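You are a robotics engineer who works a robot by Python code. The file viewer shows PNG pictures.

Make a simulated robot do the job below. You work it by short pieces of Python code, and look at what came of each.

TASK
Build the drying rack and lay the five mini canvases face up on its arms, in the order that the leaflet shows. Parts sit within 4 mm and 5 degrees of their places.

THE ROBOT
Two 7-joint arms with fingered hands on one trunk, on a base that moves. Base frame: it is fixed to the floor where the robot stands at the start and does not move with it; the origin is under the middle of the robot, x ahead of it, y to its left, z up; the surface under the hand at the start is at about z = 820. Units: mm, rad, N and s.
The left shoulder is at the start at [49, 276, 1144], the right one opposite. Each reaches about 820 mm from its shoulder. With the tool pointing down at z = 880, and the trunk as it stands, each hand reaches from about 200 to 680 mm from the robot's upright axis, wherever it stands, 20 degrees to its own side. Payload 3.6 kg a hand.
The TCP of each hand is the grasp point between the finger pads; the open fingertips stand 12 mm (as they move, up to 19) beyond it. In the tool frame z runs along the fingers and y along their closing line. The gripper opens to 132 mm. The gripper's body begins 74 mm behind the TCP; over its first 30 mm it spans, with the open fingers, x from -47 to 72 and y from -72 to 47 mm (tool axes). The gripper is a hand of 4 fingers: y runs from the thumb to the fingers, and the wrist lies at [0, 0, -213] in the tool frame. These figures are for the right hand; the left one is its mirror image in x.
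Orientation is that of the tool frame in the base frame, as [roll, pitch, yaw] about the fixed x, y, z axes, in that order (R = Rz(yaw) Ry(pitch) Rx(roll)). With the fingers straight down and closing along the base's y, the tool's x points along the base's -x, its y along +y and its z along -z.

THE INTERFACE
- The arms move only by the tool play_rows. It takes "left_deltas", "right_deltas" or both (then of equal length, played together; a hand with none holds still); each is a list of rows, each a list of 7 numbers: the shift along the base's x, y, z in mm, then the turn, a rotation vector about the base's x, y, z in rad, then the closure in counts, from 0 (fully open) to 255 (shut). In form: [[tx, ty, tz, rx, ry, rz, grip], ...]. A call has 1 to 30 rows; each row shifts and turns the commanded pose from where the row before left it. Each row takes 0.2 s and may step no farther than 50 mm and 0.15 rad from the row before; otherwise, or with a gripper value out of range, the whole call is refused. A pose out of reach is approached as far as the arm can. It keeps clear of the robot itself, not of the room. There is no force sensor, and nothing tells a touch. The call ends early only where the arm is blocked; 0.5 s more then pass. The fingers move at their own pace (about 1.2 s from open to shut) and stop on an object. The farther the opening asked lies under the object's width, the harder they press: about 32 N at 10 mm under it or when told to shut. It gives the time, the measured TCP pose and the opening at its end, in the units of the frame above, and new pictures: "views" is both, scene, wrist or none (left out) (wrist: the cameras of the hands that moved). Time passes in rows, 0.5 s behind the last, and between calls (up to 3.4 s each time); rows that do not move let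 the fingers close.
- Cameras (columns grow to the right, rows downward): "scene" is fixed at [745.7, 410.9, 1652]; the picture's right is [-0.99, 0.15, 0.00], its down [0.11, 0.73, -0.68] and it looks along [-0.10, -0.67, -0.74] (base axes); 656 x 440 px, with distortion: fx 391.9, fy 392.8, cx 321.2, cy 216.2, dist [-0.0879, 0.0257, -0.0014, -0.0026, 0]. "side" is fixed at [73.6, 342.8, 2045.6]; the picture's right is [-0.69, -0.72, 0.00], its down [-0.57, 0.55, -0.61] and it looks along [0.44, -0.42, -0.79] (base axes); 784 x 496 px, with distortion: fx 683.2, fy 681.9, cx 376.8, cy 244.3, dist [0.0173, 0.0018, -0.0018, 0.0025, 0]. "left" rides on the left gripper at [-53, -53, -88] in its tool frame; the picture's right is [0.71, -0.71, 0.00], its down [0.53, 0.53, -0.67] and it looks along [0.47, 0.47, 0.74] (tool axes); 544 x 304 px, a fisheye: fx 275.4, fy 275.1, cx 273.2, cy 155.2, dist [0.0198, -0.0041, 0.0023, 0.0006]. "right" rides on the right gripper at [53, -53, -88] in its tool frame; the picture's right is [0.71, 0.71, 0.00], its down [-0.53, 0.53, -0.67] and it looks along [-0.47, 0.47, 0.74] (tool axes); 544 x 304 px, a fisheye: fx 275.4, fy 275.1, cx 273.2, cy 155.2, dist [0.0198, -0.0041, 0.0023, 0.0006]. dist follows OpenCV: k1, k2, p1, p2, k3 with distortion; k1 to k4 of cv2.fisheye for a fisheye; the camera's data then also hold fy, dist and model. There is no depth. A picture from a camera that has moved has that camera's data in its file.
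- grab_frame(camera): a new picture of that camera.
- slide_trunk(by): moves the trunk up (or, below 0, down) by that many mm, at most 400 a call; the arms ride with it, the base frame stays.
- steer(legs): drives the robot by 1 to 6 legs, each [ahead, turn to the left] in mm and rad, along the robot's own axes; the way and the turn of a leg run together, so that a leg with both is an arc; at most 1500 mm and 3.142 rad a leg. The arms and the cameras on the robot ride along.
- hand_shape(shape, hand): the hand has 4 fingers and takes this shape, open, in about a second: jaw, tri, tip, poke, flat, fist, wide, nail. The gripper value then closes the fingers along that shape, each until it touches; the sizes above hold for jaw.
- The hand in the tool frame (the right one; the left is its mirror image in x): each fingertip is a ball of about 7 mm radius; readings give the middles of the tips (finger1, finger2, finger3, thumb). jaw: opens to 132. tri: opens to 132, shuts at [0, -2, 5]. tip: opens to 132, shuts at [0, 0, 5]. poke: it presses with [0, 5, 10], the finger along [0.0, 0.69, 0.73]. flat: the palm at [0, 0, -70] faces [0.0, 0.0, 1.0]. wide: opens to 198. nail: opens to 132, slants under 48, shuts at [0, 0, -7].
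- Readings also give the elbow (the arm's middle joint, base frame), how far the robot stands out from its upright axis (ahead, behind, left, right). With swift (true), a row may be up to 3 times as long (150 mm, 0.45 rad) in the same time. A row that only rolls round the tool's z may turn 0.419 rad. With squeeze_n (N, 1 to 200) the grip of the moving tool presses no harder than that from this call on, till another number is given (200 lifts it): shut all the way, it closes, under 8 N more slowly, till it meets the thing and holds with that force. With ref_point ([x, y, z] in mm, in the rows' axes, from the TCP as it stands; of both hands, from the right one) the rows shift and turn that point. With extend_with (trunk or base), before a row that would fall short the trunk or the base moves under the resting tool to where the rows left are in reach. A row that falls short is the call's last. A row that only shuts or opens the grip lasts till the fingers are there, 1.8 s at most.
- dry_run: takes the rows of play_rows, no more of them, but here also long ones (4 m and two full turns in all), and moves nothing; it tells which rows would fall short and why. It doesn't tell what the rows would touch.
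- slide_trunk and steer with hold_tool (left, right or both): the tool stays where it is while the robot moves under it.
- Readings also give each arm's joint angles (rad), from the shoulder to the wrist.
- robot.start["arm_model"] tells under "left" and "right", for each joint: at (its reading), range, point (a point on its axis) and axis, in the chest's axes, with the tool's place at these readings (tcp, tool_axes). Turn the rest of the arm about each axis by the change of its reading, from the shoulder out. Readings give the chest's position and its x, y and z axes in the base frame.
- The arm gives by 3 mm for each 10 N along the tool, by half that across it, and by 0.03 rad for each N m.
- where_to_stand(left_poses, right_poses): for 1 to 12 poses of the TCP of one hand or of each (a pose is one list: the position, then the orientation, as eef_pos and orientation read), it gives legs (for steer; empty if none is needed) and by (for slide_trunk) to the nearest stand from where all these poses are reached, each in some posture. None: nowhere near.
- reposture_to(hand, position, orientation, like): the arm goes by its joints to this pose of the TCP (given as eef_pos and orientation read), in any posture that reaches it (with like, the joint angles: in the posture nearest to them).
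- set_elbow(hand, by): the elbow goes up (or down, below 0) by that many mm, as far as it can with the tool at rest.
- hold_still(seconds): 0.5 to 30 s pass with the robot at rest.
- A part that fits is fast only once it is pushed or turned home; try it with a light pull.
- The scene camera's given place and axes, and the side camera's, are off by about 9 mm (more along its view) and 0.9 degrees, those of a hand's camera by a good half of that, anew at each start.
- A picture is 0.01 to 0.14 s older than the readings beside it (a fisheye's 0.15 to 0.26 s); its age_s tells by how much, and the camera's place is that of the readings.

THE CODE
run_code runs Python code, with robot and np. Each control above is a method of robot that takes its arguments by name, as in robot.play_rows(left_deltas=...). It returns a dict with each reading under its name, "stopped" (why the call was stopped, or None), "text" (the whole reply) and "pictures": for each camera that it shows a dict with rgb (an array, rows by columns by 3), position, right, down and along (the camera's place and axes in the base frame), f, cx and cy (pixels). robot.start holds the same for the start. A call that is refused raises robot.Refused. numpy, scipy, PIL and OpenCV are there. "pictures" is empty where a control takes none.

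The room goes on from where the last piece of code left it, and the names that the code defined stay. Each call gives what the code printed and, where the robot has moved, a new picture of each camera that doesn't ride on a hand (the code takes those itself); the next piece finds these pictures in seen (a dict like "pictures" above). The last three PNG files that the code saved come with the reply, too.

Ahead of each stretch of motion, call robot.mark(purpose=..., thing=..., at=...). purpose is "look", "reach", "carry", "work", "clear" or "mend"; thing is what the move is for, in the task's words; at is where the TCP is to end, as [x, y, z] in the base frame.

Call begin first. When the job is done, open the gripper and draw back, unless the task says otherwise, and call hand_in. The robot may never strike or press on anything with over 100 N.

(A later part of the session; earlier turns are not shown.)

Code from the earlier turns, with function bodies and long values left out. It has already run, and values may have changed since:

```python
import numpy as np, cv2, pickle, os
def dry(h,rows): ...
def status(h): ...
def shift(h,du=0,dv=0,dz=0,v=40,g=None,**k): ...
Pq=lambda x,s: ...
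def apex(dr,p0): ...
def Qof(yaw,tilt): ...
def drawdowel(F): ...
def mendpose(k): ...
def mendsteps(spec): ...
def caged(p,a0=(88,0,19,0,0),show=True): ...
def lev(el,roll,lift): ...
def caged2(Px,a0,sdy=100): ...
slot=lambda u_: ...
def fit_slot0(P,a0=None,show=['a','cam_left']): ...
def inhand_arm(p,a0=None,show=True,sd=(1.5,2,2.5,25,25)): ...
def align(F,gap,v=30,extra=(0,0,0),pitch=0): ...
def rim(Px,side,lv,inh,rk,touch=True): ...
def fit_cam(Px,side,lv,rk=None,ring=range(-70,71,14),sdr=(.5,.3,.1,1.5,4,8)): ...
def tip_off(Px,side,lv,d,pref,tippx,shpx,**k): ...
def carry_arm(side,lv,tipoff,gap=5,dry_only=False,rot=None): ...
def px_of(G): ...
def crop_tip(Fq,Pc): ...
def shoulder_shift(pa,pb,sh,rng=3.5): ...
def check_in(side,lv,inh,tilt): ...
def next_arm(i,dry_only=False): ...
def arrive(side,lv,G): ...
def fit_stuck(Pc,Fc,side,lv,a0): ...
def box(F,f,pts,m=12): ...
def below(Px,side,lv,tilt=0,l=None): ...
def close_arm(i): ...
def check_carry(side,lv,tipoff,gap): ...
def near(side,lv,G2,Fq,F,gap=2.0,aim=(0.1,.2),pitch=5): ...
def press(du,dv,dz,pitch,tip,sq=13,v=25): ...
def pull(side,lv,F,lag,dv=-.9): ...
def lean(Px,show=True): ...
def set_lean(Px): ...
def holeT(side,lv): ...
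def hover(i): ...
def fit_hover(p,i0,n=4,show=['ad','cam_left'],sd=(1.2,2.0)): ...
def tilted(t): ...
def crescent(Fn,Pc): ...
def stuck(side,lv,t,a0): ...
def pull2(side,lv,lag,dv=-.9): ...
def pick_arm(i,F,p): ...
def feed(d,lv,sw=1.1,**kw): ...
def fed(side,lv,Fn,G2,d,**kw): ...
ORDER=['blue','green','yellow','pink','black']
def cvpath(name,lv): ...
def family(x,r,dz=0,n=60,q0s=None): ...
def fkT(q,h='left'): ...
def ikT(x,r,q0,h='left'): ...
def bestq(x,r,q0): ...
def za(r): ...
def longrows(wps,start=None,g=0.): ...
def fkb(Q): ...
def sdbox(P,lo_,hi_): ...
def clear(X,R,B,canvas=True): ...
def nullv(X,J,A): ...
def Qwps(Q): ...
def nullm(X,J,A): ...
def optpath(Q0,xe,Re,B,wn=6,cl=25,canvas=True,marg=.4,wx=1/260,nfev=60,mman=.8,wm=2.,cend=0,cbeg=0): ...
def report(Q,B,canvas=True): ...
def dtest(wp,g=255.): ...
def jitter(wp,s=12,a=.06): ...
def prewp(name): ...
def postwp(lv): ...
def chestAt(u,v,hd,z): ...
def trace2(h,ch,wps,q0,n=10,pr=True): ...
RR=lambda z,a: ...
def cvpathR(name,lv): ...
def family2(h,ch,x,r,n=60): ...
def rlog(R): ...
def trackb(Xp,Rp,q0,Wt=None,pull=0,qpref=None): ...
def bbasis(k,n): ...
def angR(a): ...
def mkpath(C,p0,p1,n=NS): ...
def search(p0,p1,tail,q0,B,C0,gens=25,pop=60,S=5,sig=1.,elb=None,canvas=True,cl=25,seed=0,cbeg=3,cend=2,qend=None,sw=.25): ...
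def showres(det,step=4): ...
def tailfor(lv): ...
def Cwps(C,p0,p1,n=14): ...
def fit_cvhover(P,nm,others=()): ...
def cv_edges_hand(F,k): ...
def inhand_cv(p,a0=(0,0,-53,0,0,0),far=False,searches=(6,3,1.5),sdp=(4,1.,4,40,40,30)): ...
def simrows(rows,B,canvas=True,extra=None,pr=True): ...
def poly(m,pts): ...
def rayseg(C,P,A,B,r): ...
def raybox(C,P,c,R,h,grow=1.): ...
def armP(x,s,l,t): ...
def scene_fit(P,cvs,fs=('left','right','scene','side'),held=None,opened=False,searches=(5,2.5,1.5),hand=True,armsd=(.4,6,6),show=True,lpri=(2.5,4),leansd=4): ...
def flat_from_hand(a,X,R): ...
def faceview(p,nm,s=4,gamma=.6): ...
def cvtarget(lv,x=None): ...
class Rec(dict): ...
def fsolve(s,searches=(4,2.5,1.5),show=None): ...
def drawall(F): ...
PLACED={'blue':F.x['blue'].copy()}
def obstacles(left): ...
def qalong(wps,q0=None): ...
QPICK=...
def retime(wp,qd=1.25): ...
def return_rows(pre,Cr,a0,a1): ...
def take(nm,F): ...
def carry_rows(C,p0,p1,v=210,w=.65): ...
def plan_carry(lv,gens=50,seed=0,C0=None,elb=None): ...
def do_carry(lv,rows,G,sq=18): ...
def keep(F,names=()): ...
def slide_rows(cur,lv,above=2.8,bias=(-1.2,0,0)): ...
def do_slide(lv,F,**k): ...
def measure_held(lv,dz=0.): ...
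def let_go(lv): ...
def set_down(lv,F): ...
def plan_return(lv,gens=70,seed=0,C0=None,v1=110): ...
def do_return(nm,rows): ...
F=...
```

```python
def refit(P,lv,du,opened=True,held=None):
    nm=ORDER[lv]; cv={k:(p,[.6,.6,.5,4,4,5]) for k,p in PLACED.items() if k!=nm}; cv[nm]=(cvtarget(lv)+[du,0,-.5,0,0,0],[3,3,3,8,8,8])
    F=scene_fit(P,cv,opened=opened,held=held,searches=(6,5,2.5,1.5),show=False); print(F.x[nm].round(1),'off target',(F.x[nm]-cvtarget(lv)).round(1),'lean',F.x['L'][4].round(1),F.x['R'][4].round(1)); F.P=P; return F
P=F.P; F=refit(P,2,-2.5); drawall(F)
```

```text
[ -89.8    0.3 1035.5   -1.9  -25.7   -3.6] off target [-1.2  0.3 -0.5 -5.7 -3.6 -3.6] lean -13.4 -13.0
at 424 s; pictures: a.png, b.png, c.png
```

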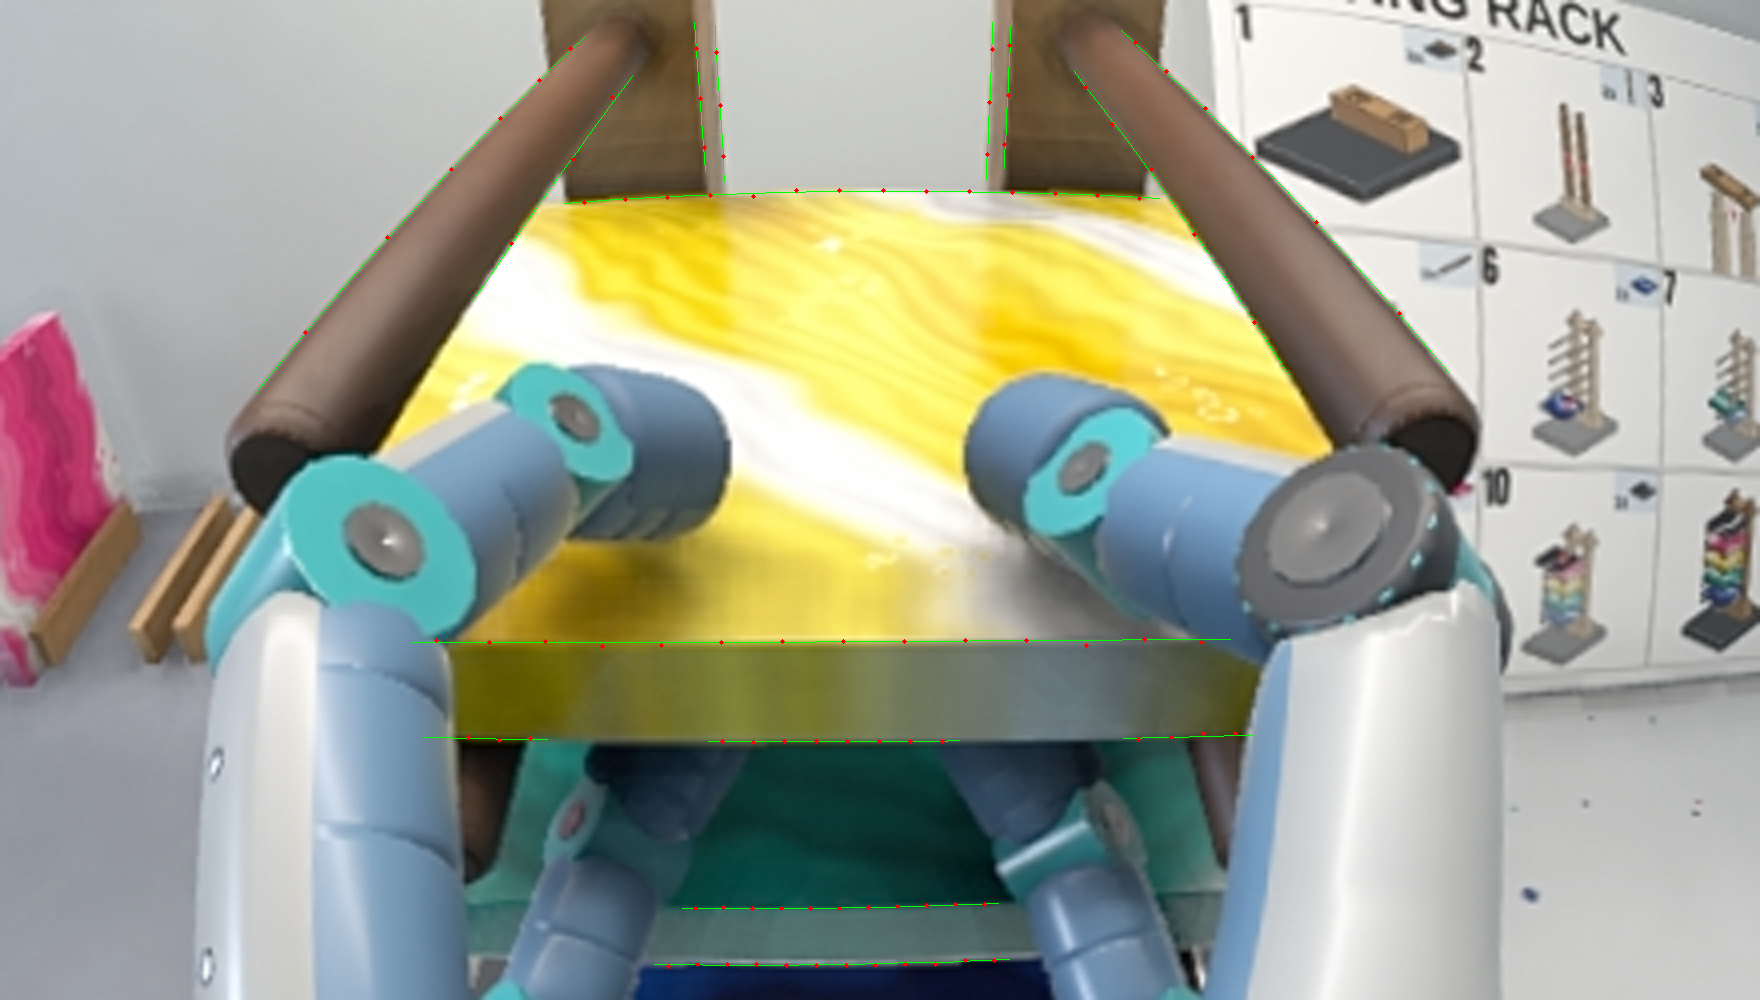

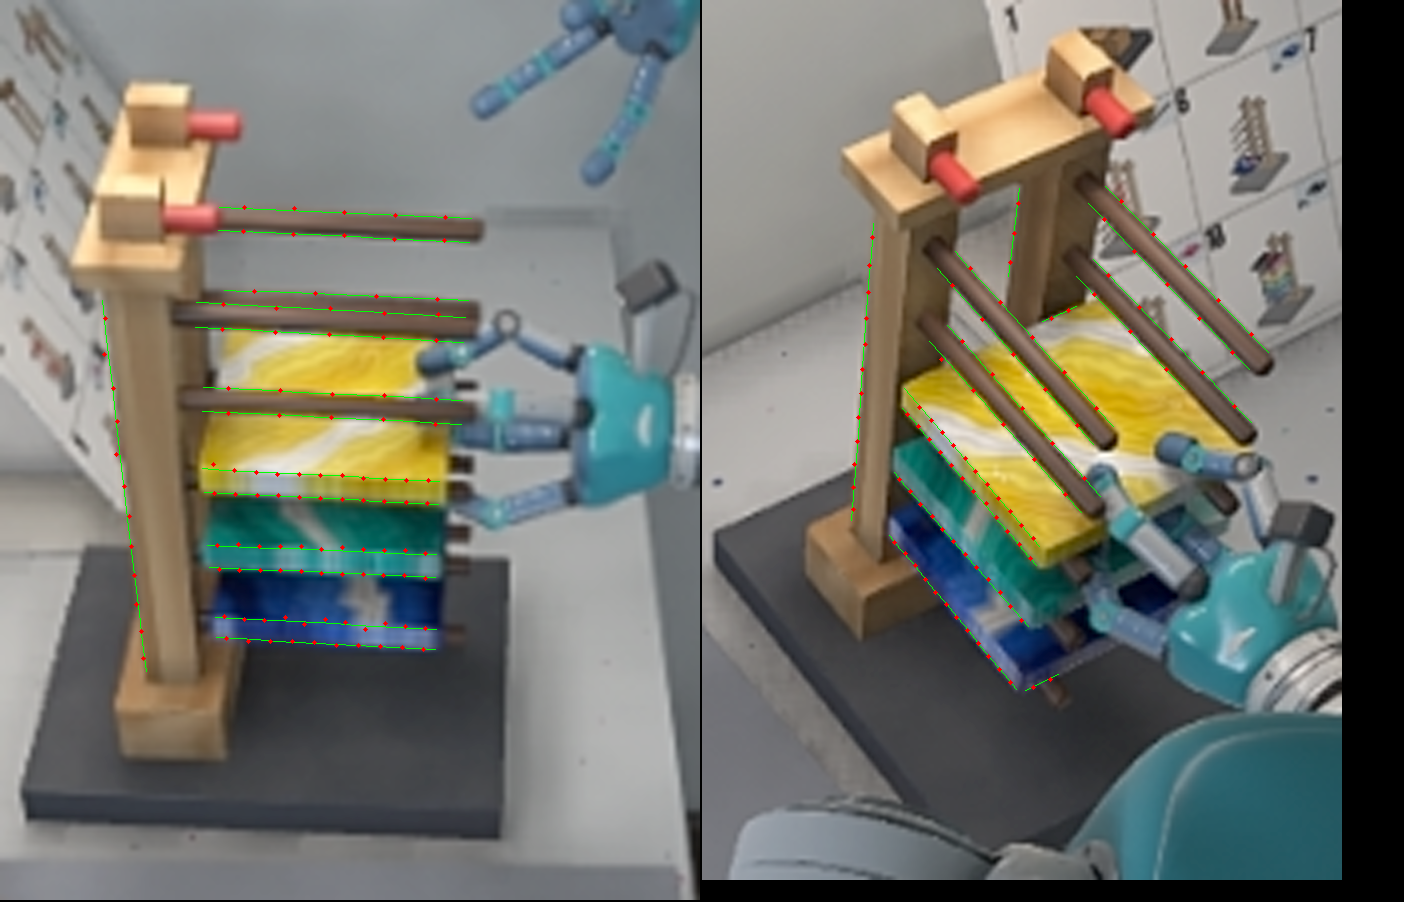

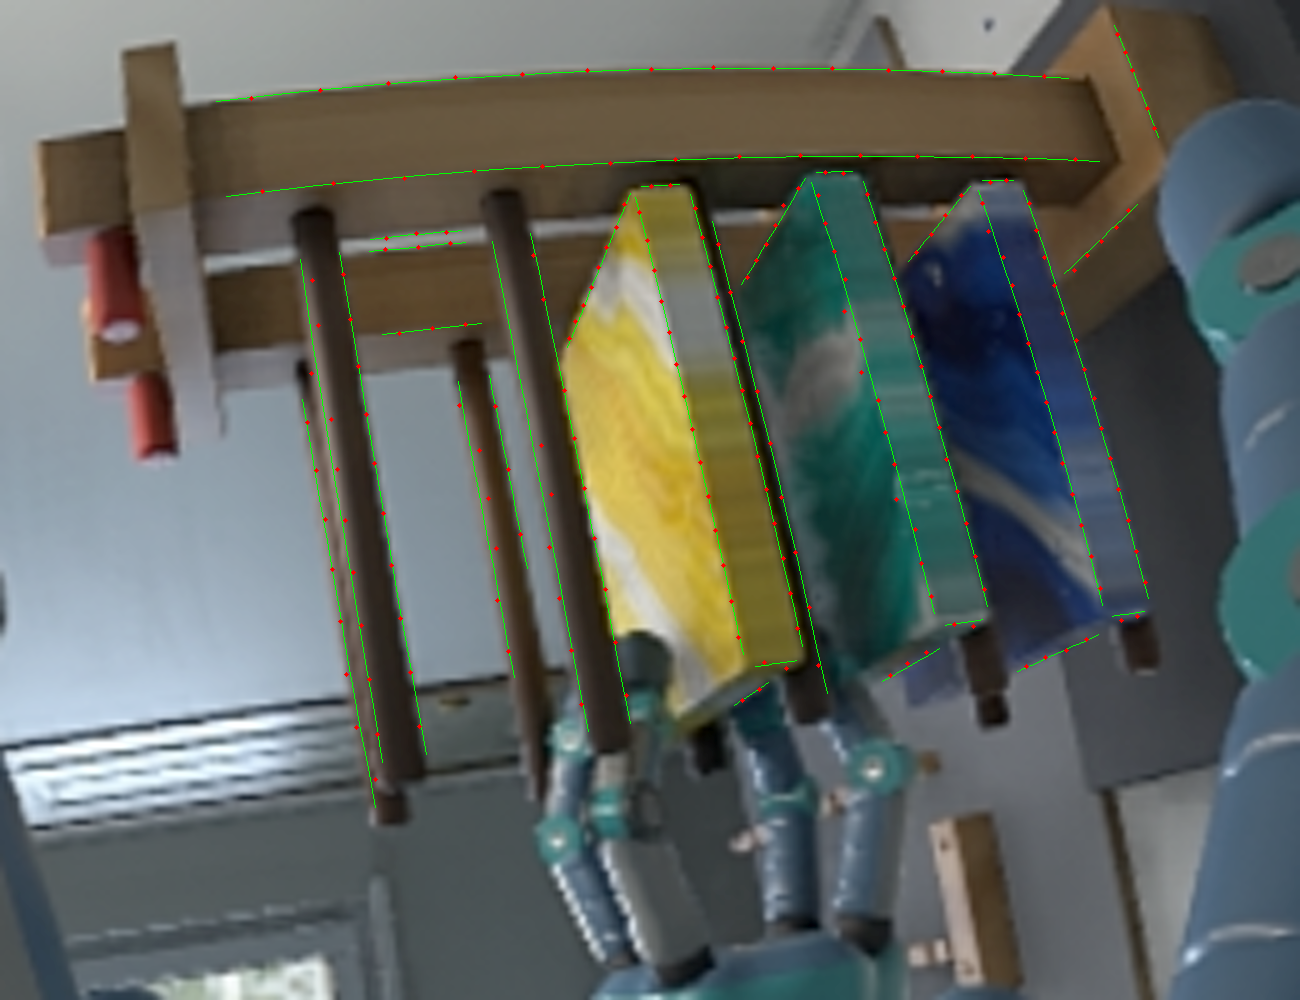

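```python
keep(F,['yellow'])
C0=np.array([[-140,170,1025,1.2,-1.45,-.1],[-70,260,1000,.3,-1.1,-.4],[0,330,1010,.1,-.6,-.5],[80,375,1025,0,-.25,-.1]])
RET=plan_return(2,C0=C0,gens=80); rows=return_rows(*RET[:4]); Qq,cl_=simrows(rows,RET[4],canvas=False); t=dry('left',rows); print(t)
assert 'every row' in t and cl_[14:-6].min()>18 and np.abs(Qq[-1]-QPICK['pink']).max()<.45
F=do_return('pink',rows)
```

```text
4.390767339520862
c0 [3.4] c1 [[1.  1.1 1.  1.  1. ]] minman [0.4 0.4 0.4 0.3 0.3] margin [0.3 0.3 0.3 0.3 0.3] elbow end [[-143.0, 492.0, 1277.0], [-144.0, 494.0, 1266.0], [-140.0, 488.0, 1291.0], [-141.0, 489.0, 1288.0], [-143.0, 493.0, 1274.0]]
0 [0.03, 0.26, -0.84, 2.08, -1.39, -1.66, -2.68] tcp [-179.0, 110.0, 1038.0] z [1.0, -0.0, -0.0] a [0.0, 0.0, 1.0] clr 11 man 1.66
11 [-0.12, 0.75, -0.64, 2.2, -1.01, -1.28, -2.42] tcp [-89.0, 180.0, 1006.0] z [0.96, -0.27, -0.06] a [0.05, -0.04, 1.0] clr 64 man 1.36
22 [-0.2, 1.37, -0.48, 2.08, -0.61, -0.64, -2.21] tcp [-1.0, 233.0, 993.0] z [0.74, -0.59, -0.32] a [0.13, -0.34, 0.93] clr 103 man 0.77
33 [0.11, 1.71, -0.68, 1.66, -0.63, 0.29, -2.11] tcp [68.0, 296.0, 1004.0] z [0.35, -0.63, -0.69] a [0.06, -0.72, 0.69] clr 43 man 0.45
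43 [0.79, 1.45, -1.02, 1.05, -1.44, 1.32, -1.82] tcp [118.0, 383.0, 996.0] z [0.0, 0.0, -1.0] a [0.04, -1.0, 0.0] clr 14 man 1.36
1 [-145.0, -0.0, 1036.0] q [0.3, 0.07, -0.76, 1.68, -1.33, -1.61, -2.63] clr -47 man 2.08
3 [-176.0, 4.0, 1036.0] q [0.26, 0.04, -0.81, 1.72, -1.39, -1.66, -2.65] clr -16 man 2.02
5 [-187.0, 61.0, 1038.0] q [0.13, 0.14, -0.85, 1.93, -1.41, -1.67, -2.69] clr -3 man 1.83
7 [-153.0, 132.0, 1029.0] q [-0.03, 0.42, -0.79, 2.17, -1.26, -1.55, -2.62] clr 36 man 1.54
9 [-82.0, 184.0, 1005.0] q [-0.13, 0.79, -0.62, 2.21, -0.97, -1.25, -2.41] clr 85 man 1.31
11 [-30.0, 215.0, 994.0] q [-0.19, 1.14, -0.51, 2.16, -0.72, -0.92, -2.28] clr 113 man 1.02
13 [5.0, 237.0, 993.0] q [-0.2, 1.41, -0.47, 2.06, -0.59, -0.57, -2.21] clr 96 man 0.71
15 [35.0, 260.0, 996.0] q [-0.16, 1.59, -0.47, 1.9, -0.56, -0.18, -2.17] clr 63 man 0.44
17 [64.0, 291.0, 1003.0] q [0.08, 1.71, -0.67, 1.69, -0.58, 0.23, -2.14] clr 44 man 0.4
19 [88.0, 327.0, 1006.0] q [0.38, 1.7, -0.86, 1.47, -0.87, 0.65, -1.94] clr 42 man 0.84
21 [104.0, 356.0, 1003.0] q [0.6, 1.6, -0.94, 1.27, -1.15, 1.01, -1.84] clr 24 man 1.2
23 [116.0, 379.0, 995.0] q [0.77, 1.48, -1.03, 1.09, -1.38, 1.27, -1.82] clr 13 man 1.35
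25 [118.0, 383.0, 984.0] q [0.79, 1.43, -1.06, 1.04, -1.42, 1.3, -1.83] clr 2 man 1.35
rows 25 max step 45.9 0.138 end q [0.79, 1.43, -1.06, 1.04, -1.42, 1.3, -1.83] elbow [-141.  489. 1271.] min margin 0.3 max joint step per row 0.22
every row is in reach
t=429.7 left cmd [117.9 383.5 984. ] meas-cmd [-1.9  1.1 -1.9] mrad [-2.8 -0.6 -0.3] w 57.2 q [0.75, 1.44, -0.98, 1.06, -1.45, 1.31, -1.81] elbow [-146.7  496.1 1267.1]
{'blue': [-0.2, -0.0, -0.1, -1.7, -6.0, -2.8], 'green': [0.0, 0.1, -0.1, -0.5, -2.0, 1.7], 'yellow': [-0.2, 0.0, 0.2, -0.3, -2.6, -1.2]} -13.5 -13.9
  pink [115.52, 383.53, 892.48, 9.03, 1.16, 40.31] sd [0.49, 0.49, 0.3, 3.82, 0.98, 3.05]
  dim [63.36, 7.88, 63.38] sd [0.14, 0.06, 0.15]
  cam_left [2.56, -0.99, -0.15, -1.24, 3.56, -5.2] sd [0.79, 0.76, 0.66, 3.47, 2.96, 2.65]
tcp from the top edge centre [-2.   1.2 25.4] rot [-11.7  -3.    5.1] tcp [113.6 383.9 981.3]
at 430 s; pictures: scene, side, a.png
```

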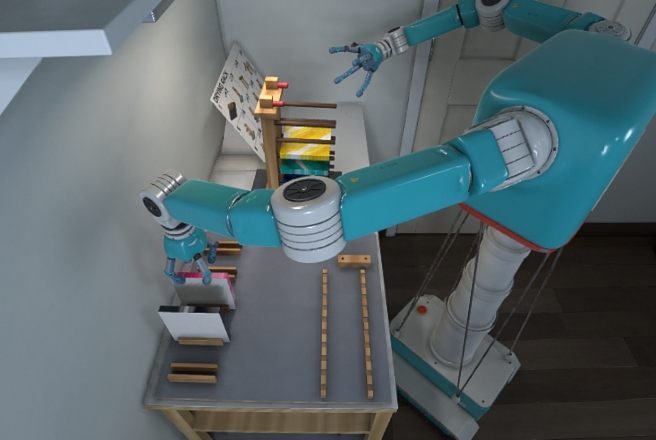

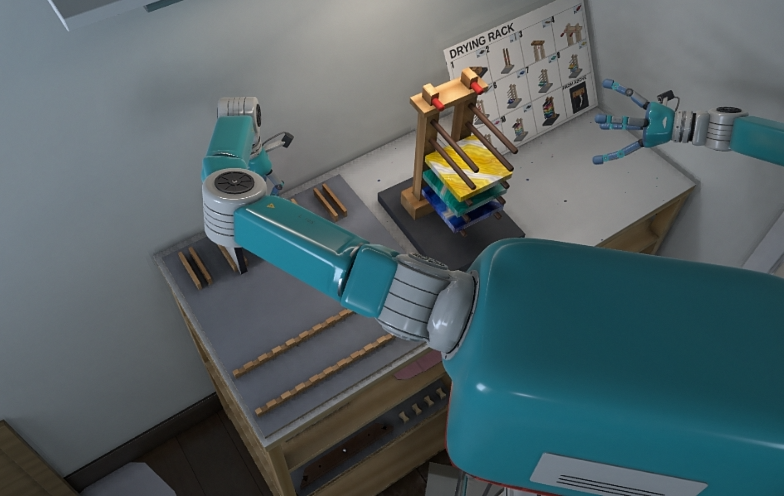

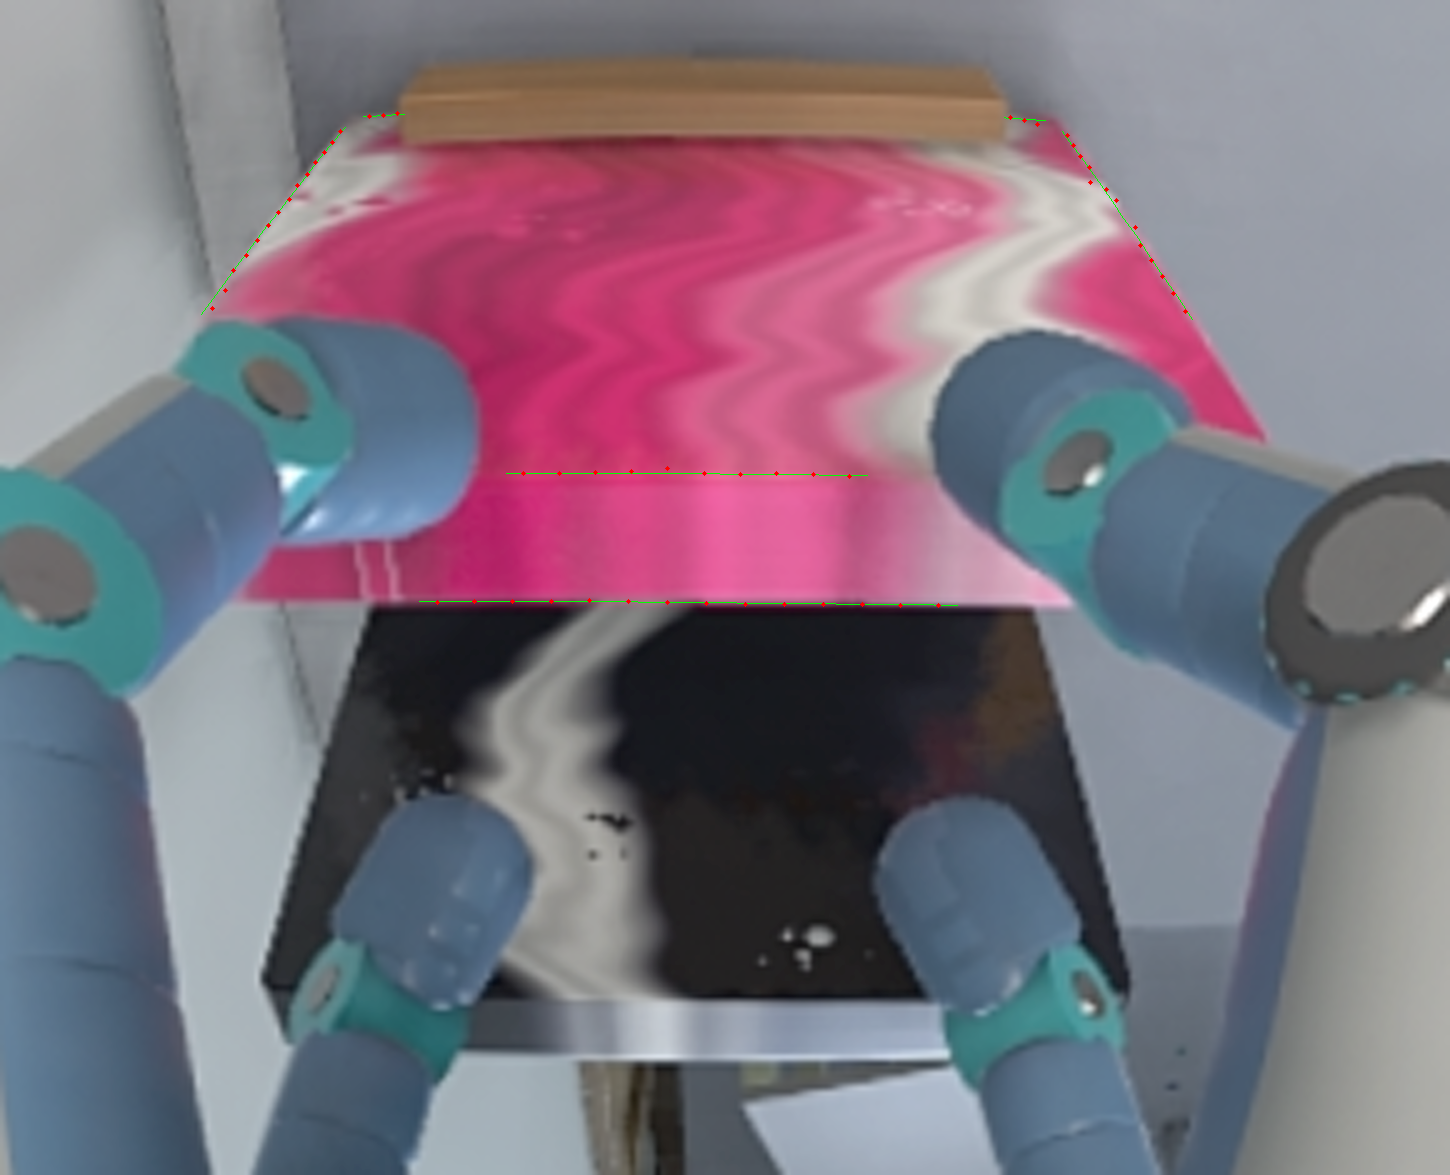

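```python
G=take('pink',F)
CR=plan_carry(3,gens=90,elb=[-350,392,978])
```

```text
t=431.1 left cmd [119.9 382.4 950.1] meas-cmd [-3.7  0.  -2. ] mrad [-3.4 -2.4  0.9] w 57.2 q [0.72, 1.38, -1.0, 1.0, -1.47, 1.26, -1.83] elbow [-139.   485.2 1249.5]
t=433.0 left cmd [119.9 382.4 950.1] meas-cmd [-3.7 -0.1 -2. ] mrad [-4.2 -1.5  0.9] w 22.0 q [0.72, 1.38, -1.0, 1.0, -1.47, 1.26, -1.83] elbow [-139.   485.2 1249.5]
[[-17.4, -0.5, 4.1], [-0.1, 15.8, 3.7], [14.9, 0.7, 4.0], [-0.2, -16.1, 5.2]]
  cv [0.64, 0.14, -54.9, 16.65, 2.03, -7.97] sd [0.13, 0.37, 0.54, 1.98, 1.86, 2.37]
  dim [63.32, 6.34, 63.31] sd [0.17, 0.26, 0.19]
  top edge centre [ 0.8 -0.9  8.5]
6.918625648877614
c0 [4.2] c1 [[2.3 2.5 2.7 3.1 3. ]] minman [0.3 0.3 0.4 0.3 0.2] margin [0.1 0.1 0.1 0.1 0.1] elbow end [[-351.0, 391.0, 978.0], [-315.0, 386.0, 989.0], [-314.0, 386.0, 990.0], [-396.0, 392.0, 969.0], [-381.0, 392.0, 972.0]]
0 [0.77, 1.42, -0.99, 1.03, -1.46, 1.33, -1.82] tcp [119.0, 382.0, 987.0] z [0.0, 0.0, -1.0] a [0.04, -1.0, 0.0] clr 6 man 1.35
11 [0.33, 2.12, -1.0, 1.86, -0.85, 0.44, -1.9] tcp [29.0, 395.0, 1061.0] z [0.31, -0.33, -0.89] a [0.04, -0.93, 0.36] clr 86 man 0.55
22 [-0.22, 2.28, -0.73, 2.23, -0.58, -0.43, -1.64] tcp [-9.0, 358.0, 1053.0] z [0.61, -0.38, -0.7] a [0.31, -0.7, 0.65] clr 100 man 0.42
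33 [-0.29, 1.38, -0.7, 2.39, -0.95, -1.25, -1.94] tcp [-89.0, 268.0, 1032.0] z [0.89, -0.45, -0.12] a [0.09, -0.08, 0.99] clr 74 man 0.81
43 [0.09, 0.31, -0.86, 2.3, -1.37, -1.76, -2.88] tcp [-184.0, 130.0, 1096.0] z [1.0, -0.0, -0.0] a [0.0, 0.0, 1.0] clr 7 man 1.25
1 [120.0, 382.0, 956.0] q [0.74, 1.37, -1.0, 0.98, -1.47, 1.27, -1.84] clr -22 man 1.32
3 [111.0, 385.0, 990.0] q [0.7, 1.49, -0.96, 1.14, -1.42, 1.25, -1.82] clr 9 man 1.36
5 [70.0, 394.0, 1023.0] q [0.43, 1.82, -0.89, 1.54, -1.16, 0.86, -1.87] clr 44 man 0.95
7 [28.0, 394.0, 1061.0] q [0.33, 2.12, -1.0, 1.87, -0.85, 0.42, -1.88] clr 86 man 0.53
9 [5.0, 383.0, 1071.0] q [0.16, 2.26, -0.98, 2.08, -0.85, 0.05, -1.63] clr 92 man 0.32
11 [-7.0, 362.0, 1056.0] q [-0.21, 2.29, -0.75, 2.22, -0.63, -0.39, -1.6] clr 100 man 0.42
13 [-23.0, 334.0, 1038.0] q [-0.31, 2.1, -0.64, 2.32, -0.48, -0.72, -1.73] clr 106 man 0.42
15 [-47.0, 306.0, 1029.0] q [-0.32, 1.8, -0.62, 2.38, -0.59, -1.0, -1.82] clr 116 man 0.52
17 [-79.0, 276.0, 1031.0] q [-0.31, 1.47, -0.67, 2.4, -0.86, -1.2, -1.92] clr 82 man 0.73
19 [-121.0, 237.0, 1044.0] q [-0.23, 1.11, -0.78, 2.37, -1.19, -1.37, -2.09] clr 47 man 1.01
21 [-161.0, 186.0, 1067.0] q [-0.11, 0.77, -0.89, 2.35, -1.37, -1.52, -2.41] clr 16 man 1.2
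23 [-179.0, 148.0, 1087.0] q [0.02, 0.47, -0.89, 2.33, -1.37, -1.67, -2.74] clr 10 man 1.24
25 [-184.0, 130.0, 1096.0] q [0.09, 0.32, -0.86, 2.3, -1.37, -1.76, -2.88] clr 7 man 1.27
rows 25 max step 37.5 0.129 end q [0.09, 0.32, -0.86, 2.3, -1.37, -1.76, -2.88] elbow [-348.  390.  978.] min margin 0.11 max joint step per row 0.24
every row is in reach
with the slide-in: every row is in reach
at 433 s; pictures: scene, side, a.png
```

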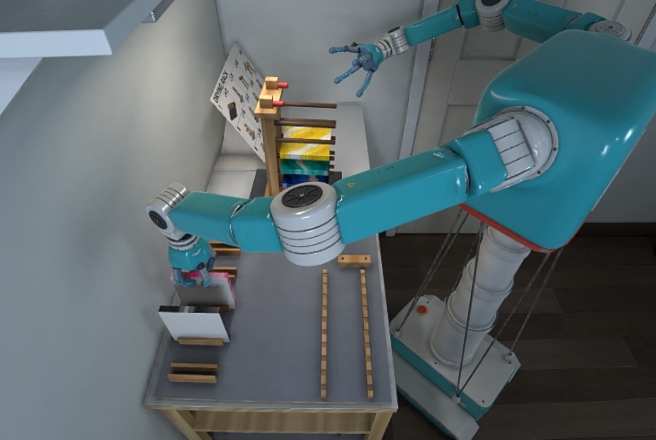

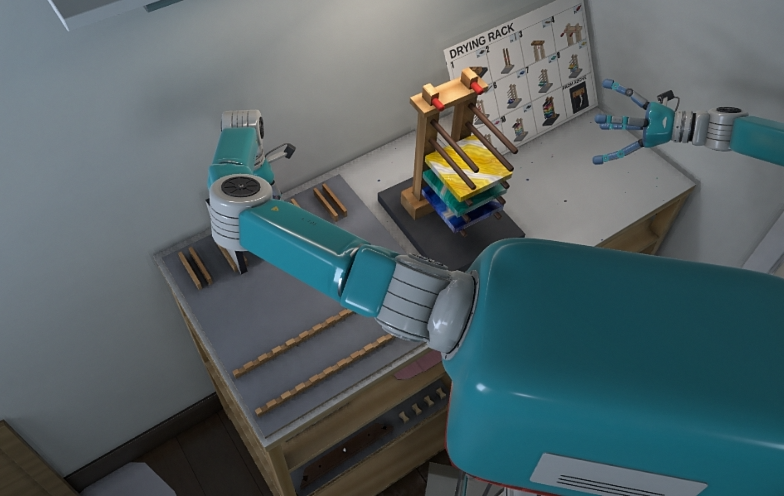

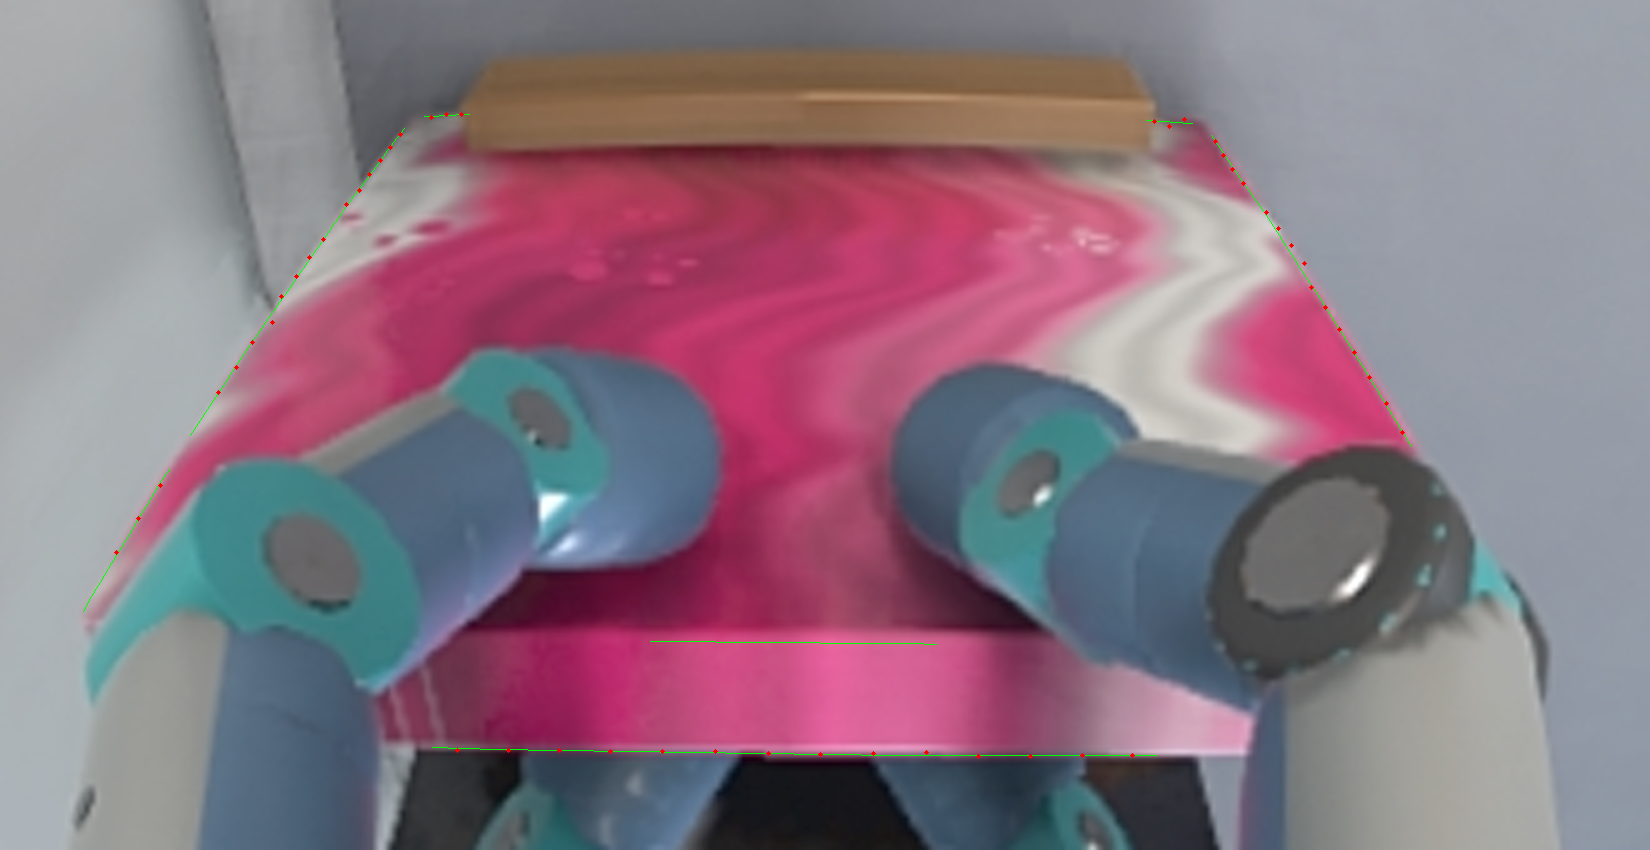

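```python
F=do_carry(3,CR[0],G)
```

```text
t=438.5 left cmd [-184.   130.  1096.4] meas-cmd [-1.   0.3 -1.5] mrad [2.9 0.7 3.1] w 21.1 q [0.07, 0.29, -0.85, 2.3, -1.39, -1.74, -2.9] elbow [-358.1  389.2  973.8]
[[-14.4, -1.0, 4.1], [-0.3, 12.8, 4.1], [12.8, -0.1, 2.5], [0.5, -14.8, 3.0]]
guess [-130.1  131.1 1094.7   10.8   17.4    1.1]
  L [0.56, 45.04, 849.83, -0.36, -14.31, 0.85] sd [0.33, 0.26, 0.14, 1.28, 1.82, 3.58]
  R [0.63, -45.01, 849.96, -0.37, -14.29, 2.24] sd [0.31, 0.26, 0.13, 1.24, 1.59, 3.53]
  blue [-88.41, 0.81, 935.68, 1.93, -31.16, -0.54] sd [0.28, 0.32, 0.24, 3.35, 2.85, 3.56]
  blue_d [63.43, 63.36, 7.44] sd [0.11, 0.12, 0.08]
  green [-87.2, 0.26, 985.61, 1.37, -29.53, 17.64] sd [0.27, 0.29, 0.26, 3.51, 2.63, 3.44]
  green_d [63.44, 63.35, 7.41] sd [0.11, 0.11, 0.08]
  yellow [-90.14, 0.23, 1035.49, -5.53, -27.73, -1.18] sd [0.26, 0.29, 0.21, 2.74, 1.92, 2.87]
  yellow_d [63.39, 63.41, 7.46] sd [0.1, 0.12, 0.06]
  pink [-130.31, 130.21, 1094.22, 6.51, -7.57, -26.17] sd [0.28, 0.27, 0.24, 1.88, 1.9, 1.82]
  pink_d [63.11, 63.2, 5.94] sd [0.15, 0.12, 0.05]
  cam_left [-0.94, 0.9, 0.56, -3.85, -0.8, -0.49] sd [0.44, 0.42, 0.34, 1.55, 1.6, 1.14]
  cam_right [-0.46, 0.18, -1.2, -0.69, 1.93, -0.87] sd [0.64, 0.73, 0.49, 1.83, 1.58, 1.32]
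tcp [-184.6  131.7 1093.8]
at 438 s; pictures: scene, side, a.png, b.png, c.png
```

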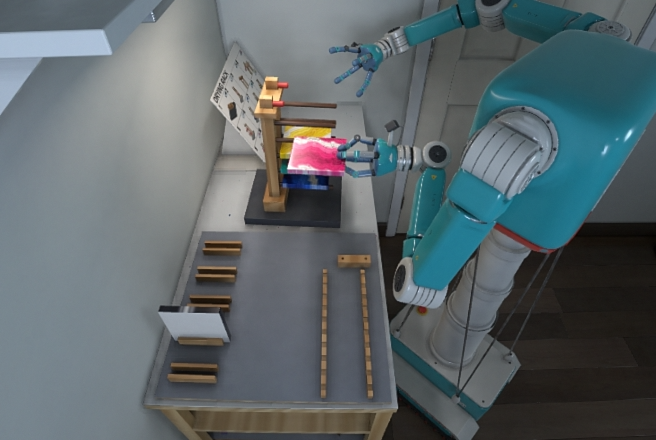

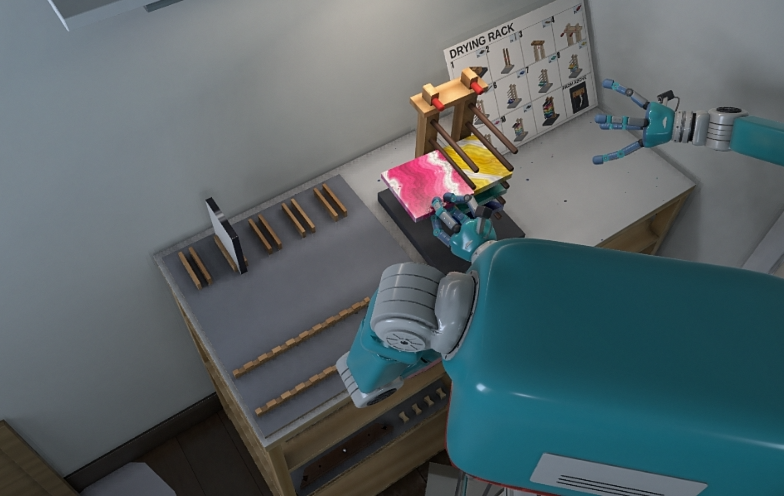

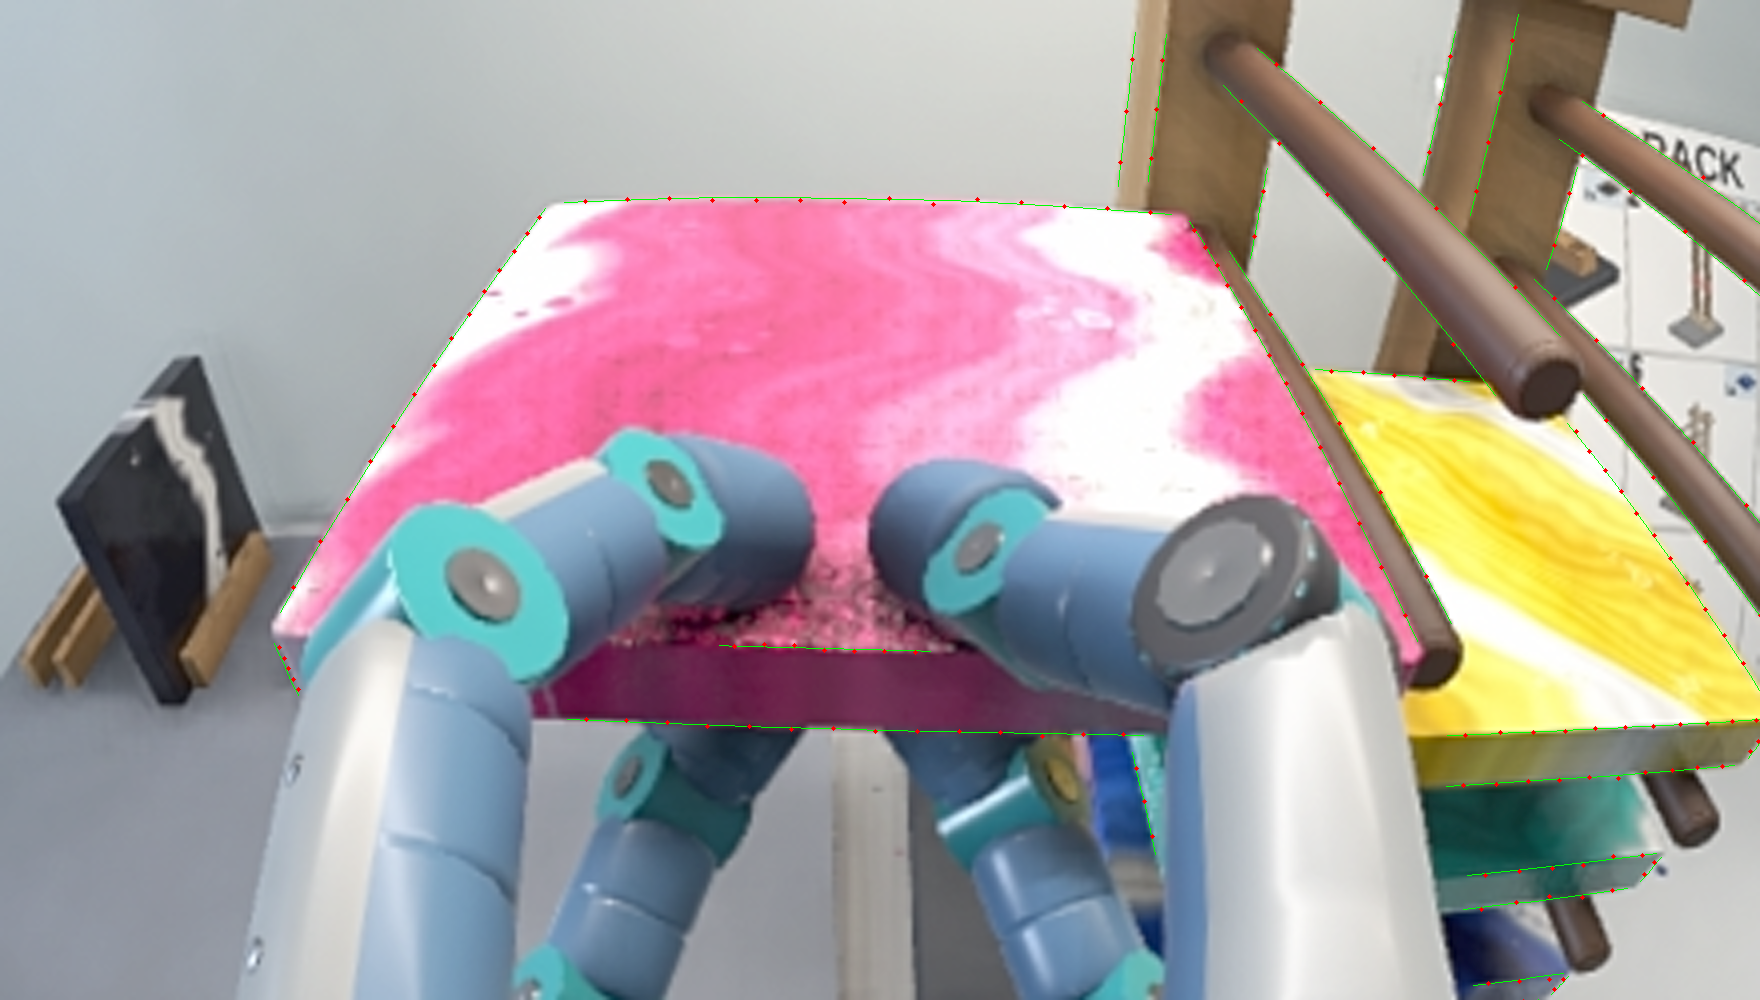

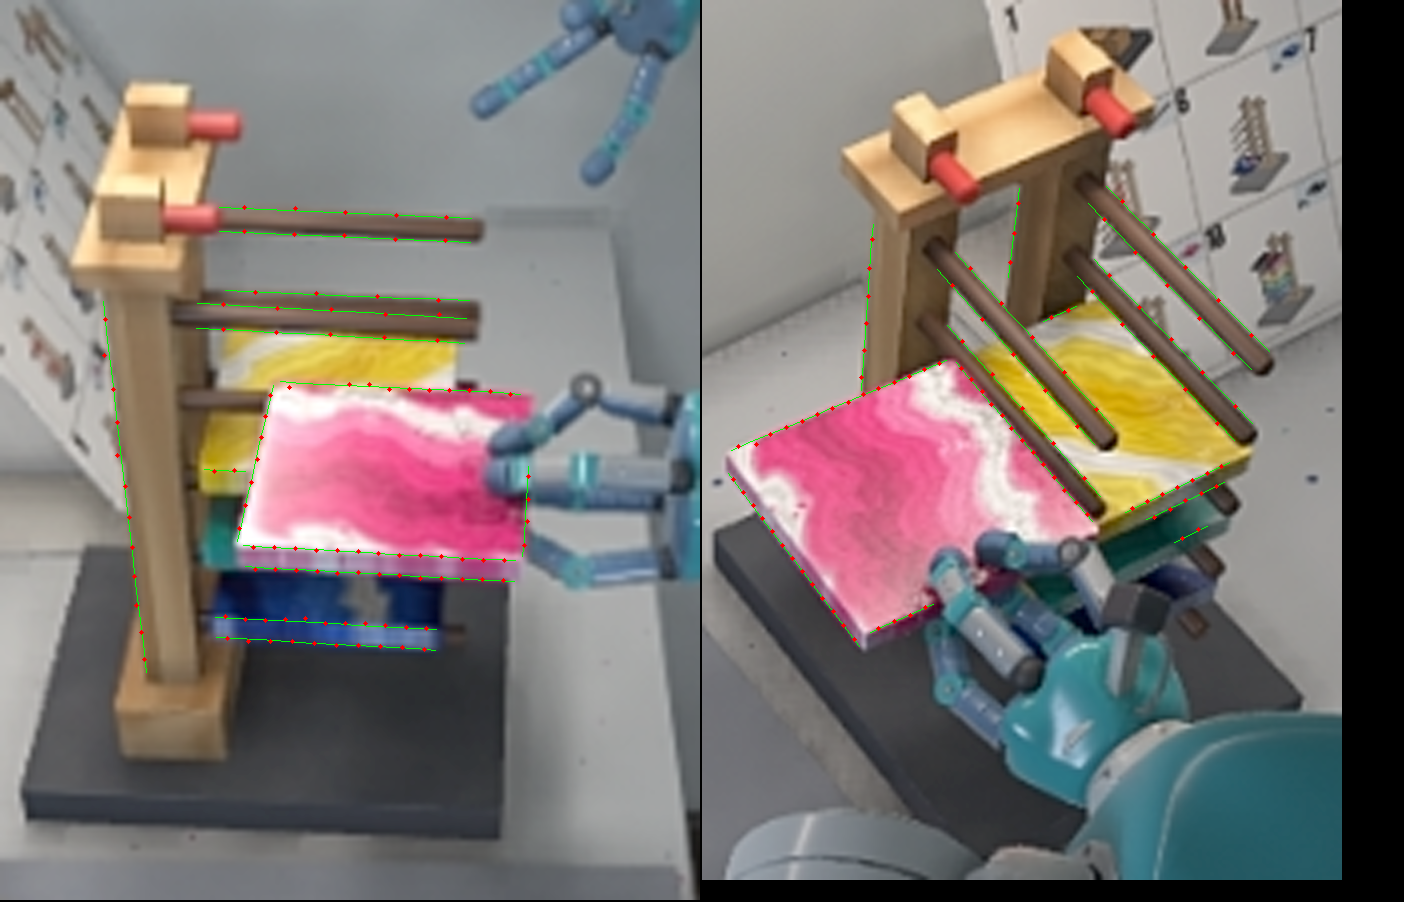

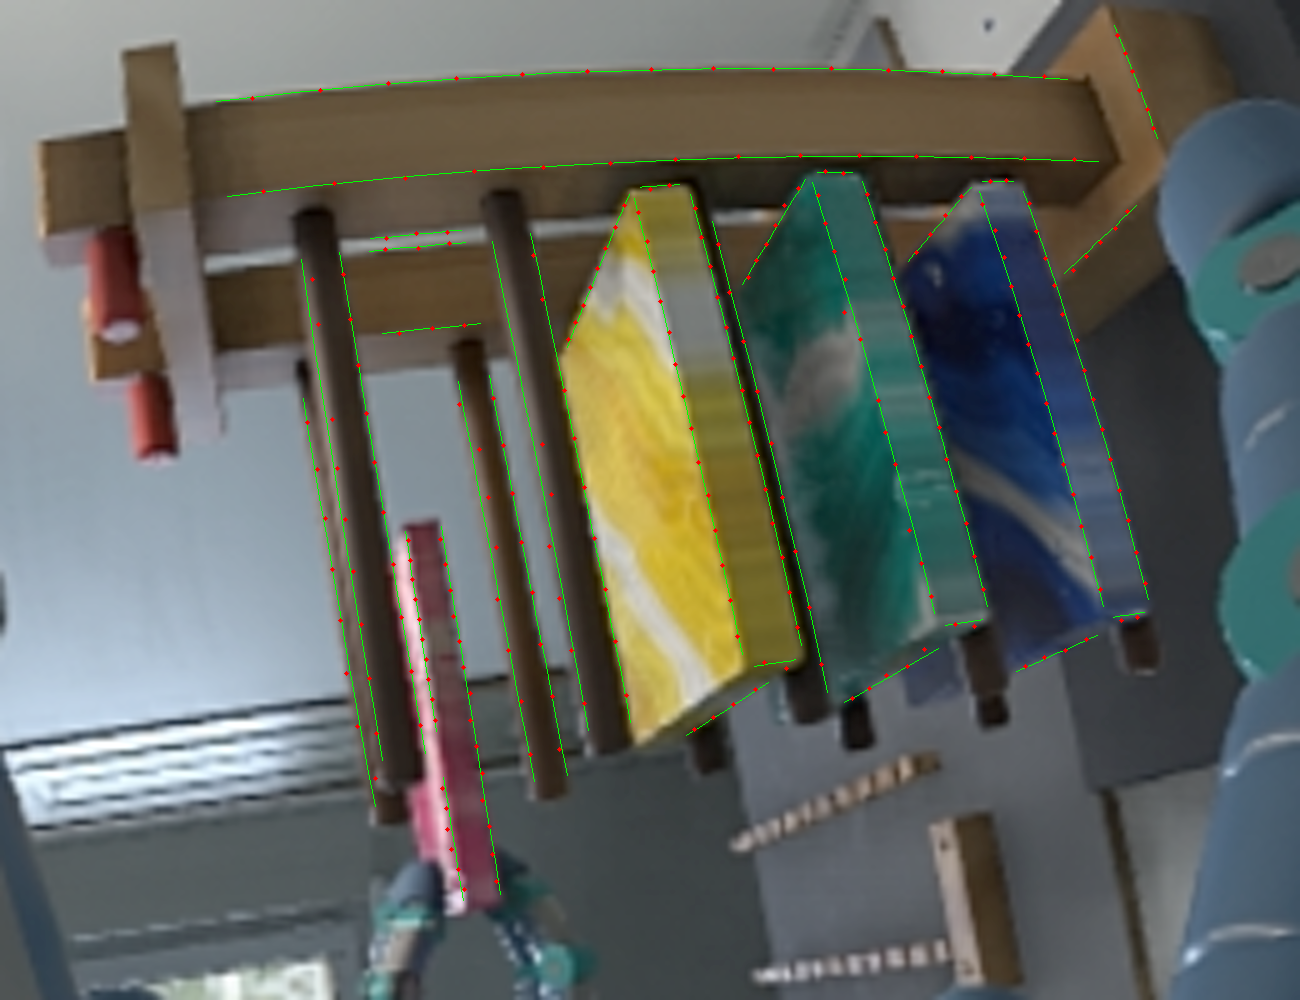

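```python
F=do_slide(3,F,bias=(1.0,.3,-1.6))
```

```text
target [ -89.2    0.  1085.8   -5.8  -22.5    0. ] tcp mid [-187.9   -1.6 1097.2] end [-141.9   -1.3 1088.4]
rows 10 max step 29.4 0.014 end q [0.38, 0.06, -0.73, 1.78, -1.31, -1.67, -2.76] elbow [-338.  268.  995.] min margin 0.11 max joint step per row 0.11
t=441.0 left cmd [-141.9   -1.3 1088.4] meas-cmd [-2.6 -0.3 -0.9] mrad [ 0.8 -1.7  4.7] w 20.8 q [0.35, 0.02, -0.7, 1.78, -1.36, -1.63, -2.78] elbow [-351.6  263.5  987.9]
  L [0.47, 44.97, 849.9, -0.26, -12.43, -1.55] sd [0.33, 0.26, 0.14, 1.28, 2.03, 3.81]
  R [0.64, -45.02, 849.94, 0.29, -15.0, 0.34] sd [0.31, 0.26, 0.13, 1.25, 1.74, 3.69]
  blue [-88.5, 0.95, 935.5, 1.7, -30.52, 1.3] sd [0.26, 0.3, 0.24, 3.32, 2.82, 2.86]
  blue_d [63.4, 63.42, 7.44] sd [0.11, 0.12, 0.08]
  green [-87.38, 0.04, 985.66, 3.75, -27.48, 18.46] sd [0.25, 0.31, 0.22, 3.15, 2.47, 2.69]
  green_d [63.42, 63.4, 7.55] sd [0.11, 0.12, 0.07]
  yellow [-90.24, 0.05, 1035.62, -0.45, -26.09, -2.79] sd [0.27, 0.32, 0.21, 2.95, 2.29, 3.03]
  yellow_d [63.37, 63.39, 7.56] sd [0.11, 0.12, 0.06]
  pink [-89.61, 0.78, 1087.61, -9.35, -25.84, 12.04] sd [0.32, 0.34, 0.19, 2.06, 2.06, 3.03]
  pink_d [62.96, 62.92, 5.92] sd [0.19, 0.22, 0.05]
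  cam_left [-1.42, 1.62, 0.44, -0.02, 0.83, 0.27] sd [0.53, 0.46, 0.27, 1.8, 2.56, 1.95]
  cam_right [0.34, -0.11, -0.77, -0.77, 0.32, -0.32] sd [0.63, 0.7, 0.49, 1.82, 1.63, 1.37]
tcp [-144.1   -0.  1086.6] off target [-0.4  0.8  1.8 -3.5 -3.3 12. ]
at 441 s; pictures: scene, side, a.png, b.png, c.png
```

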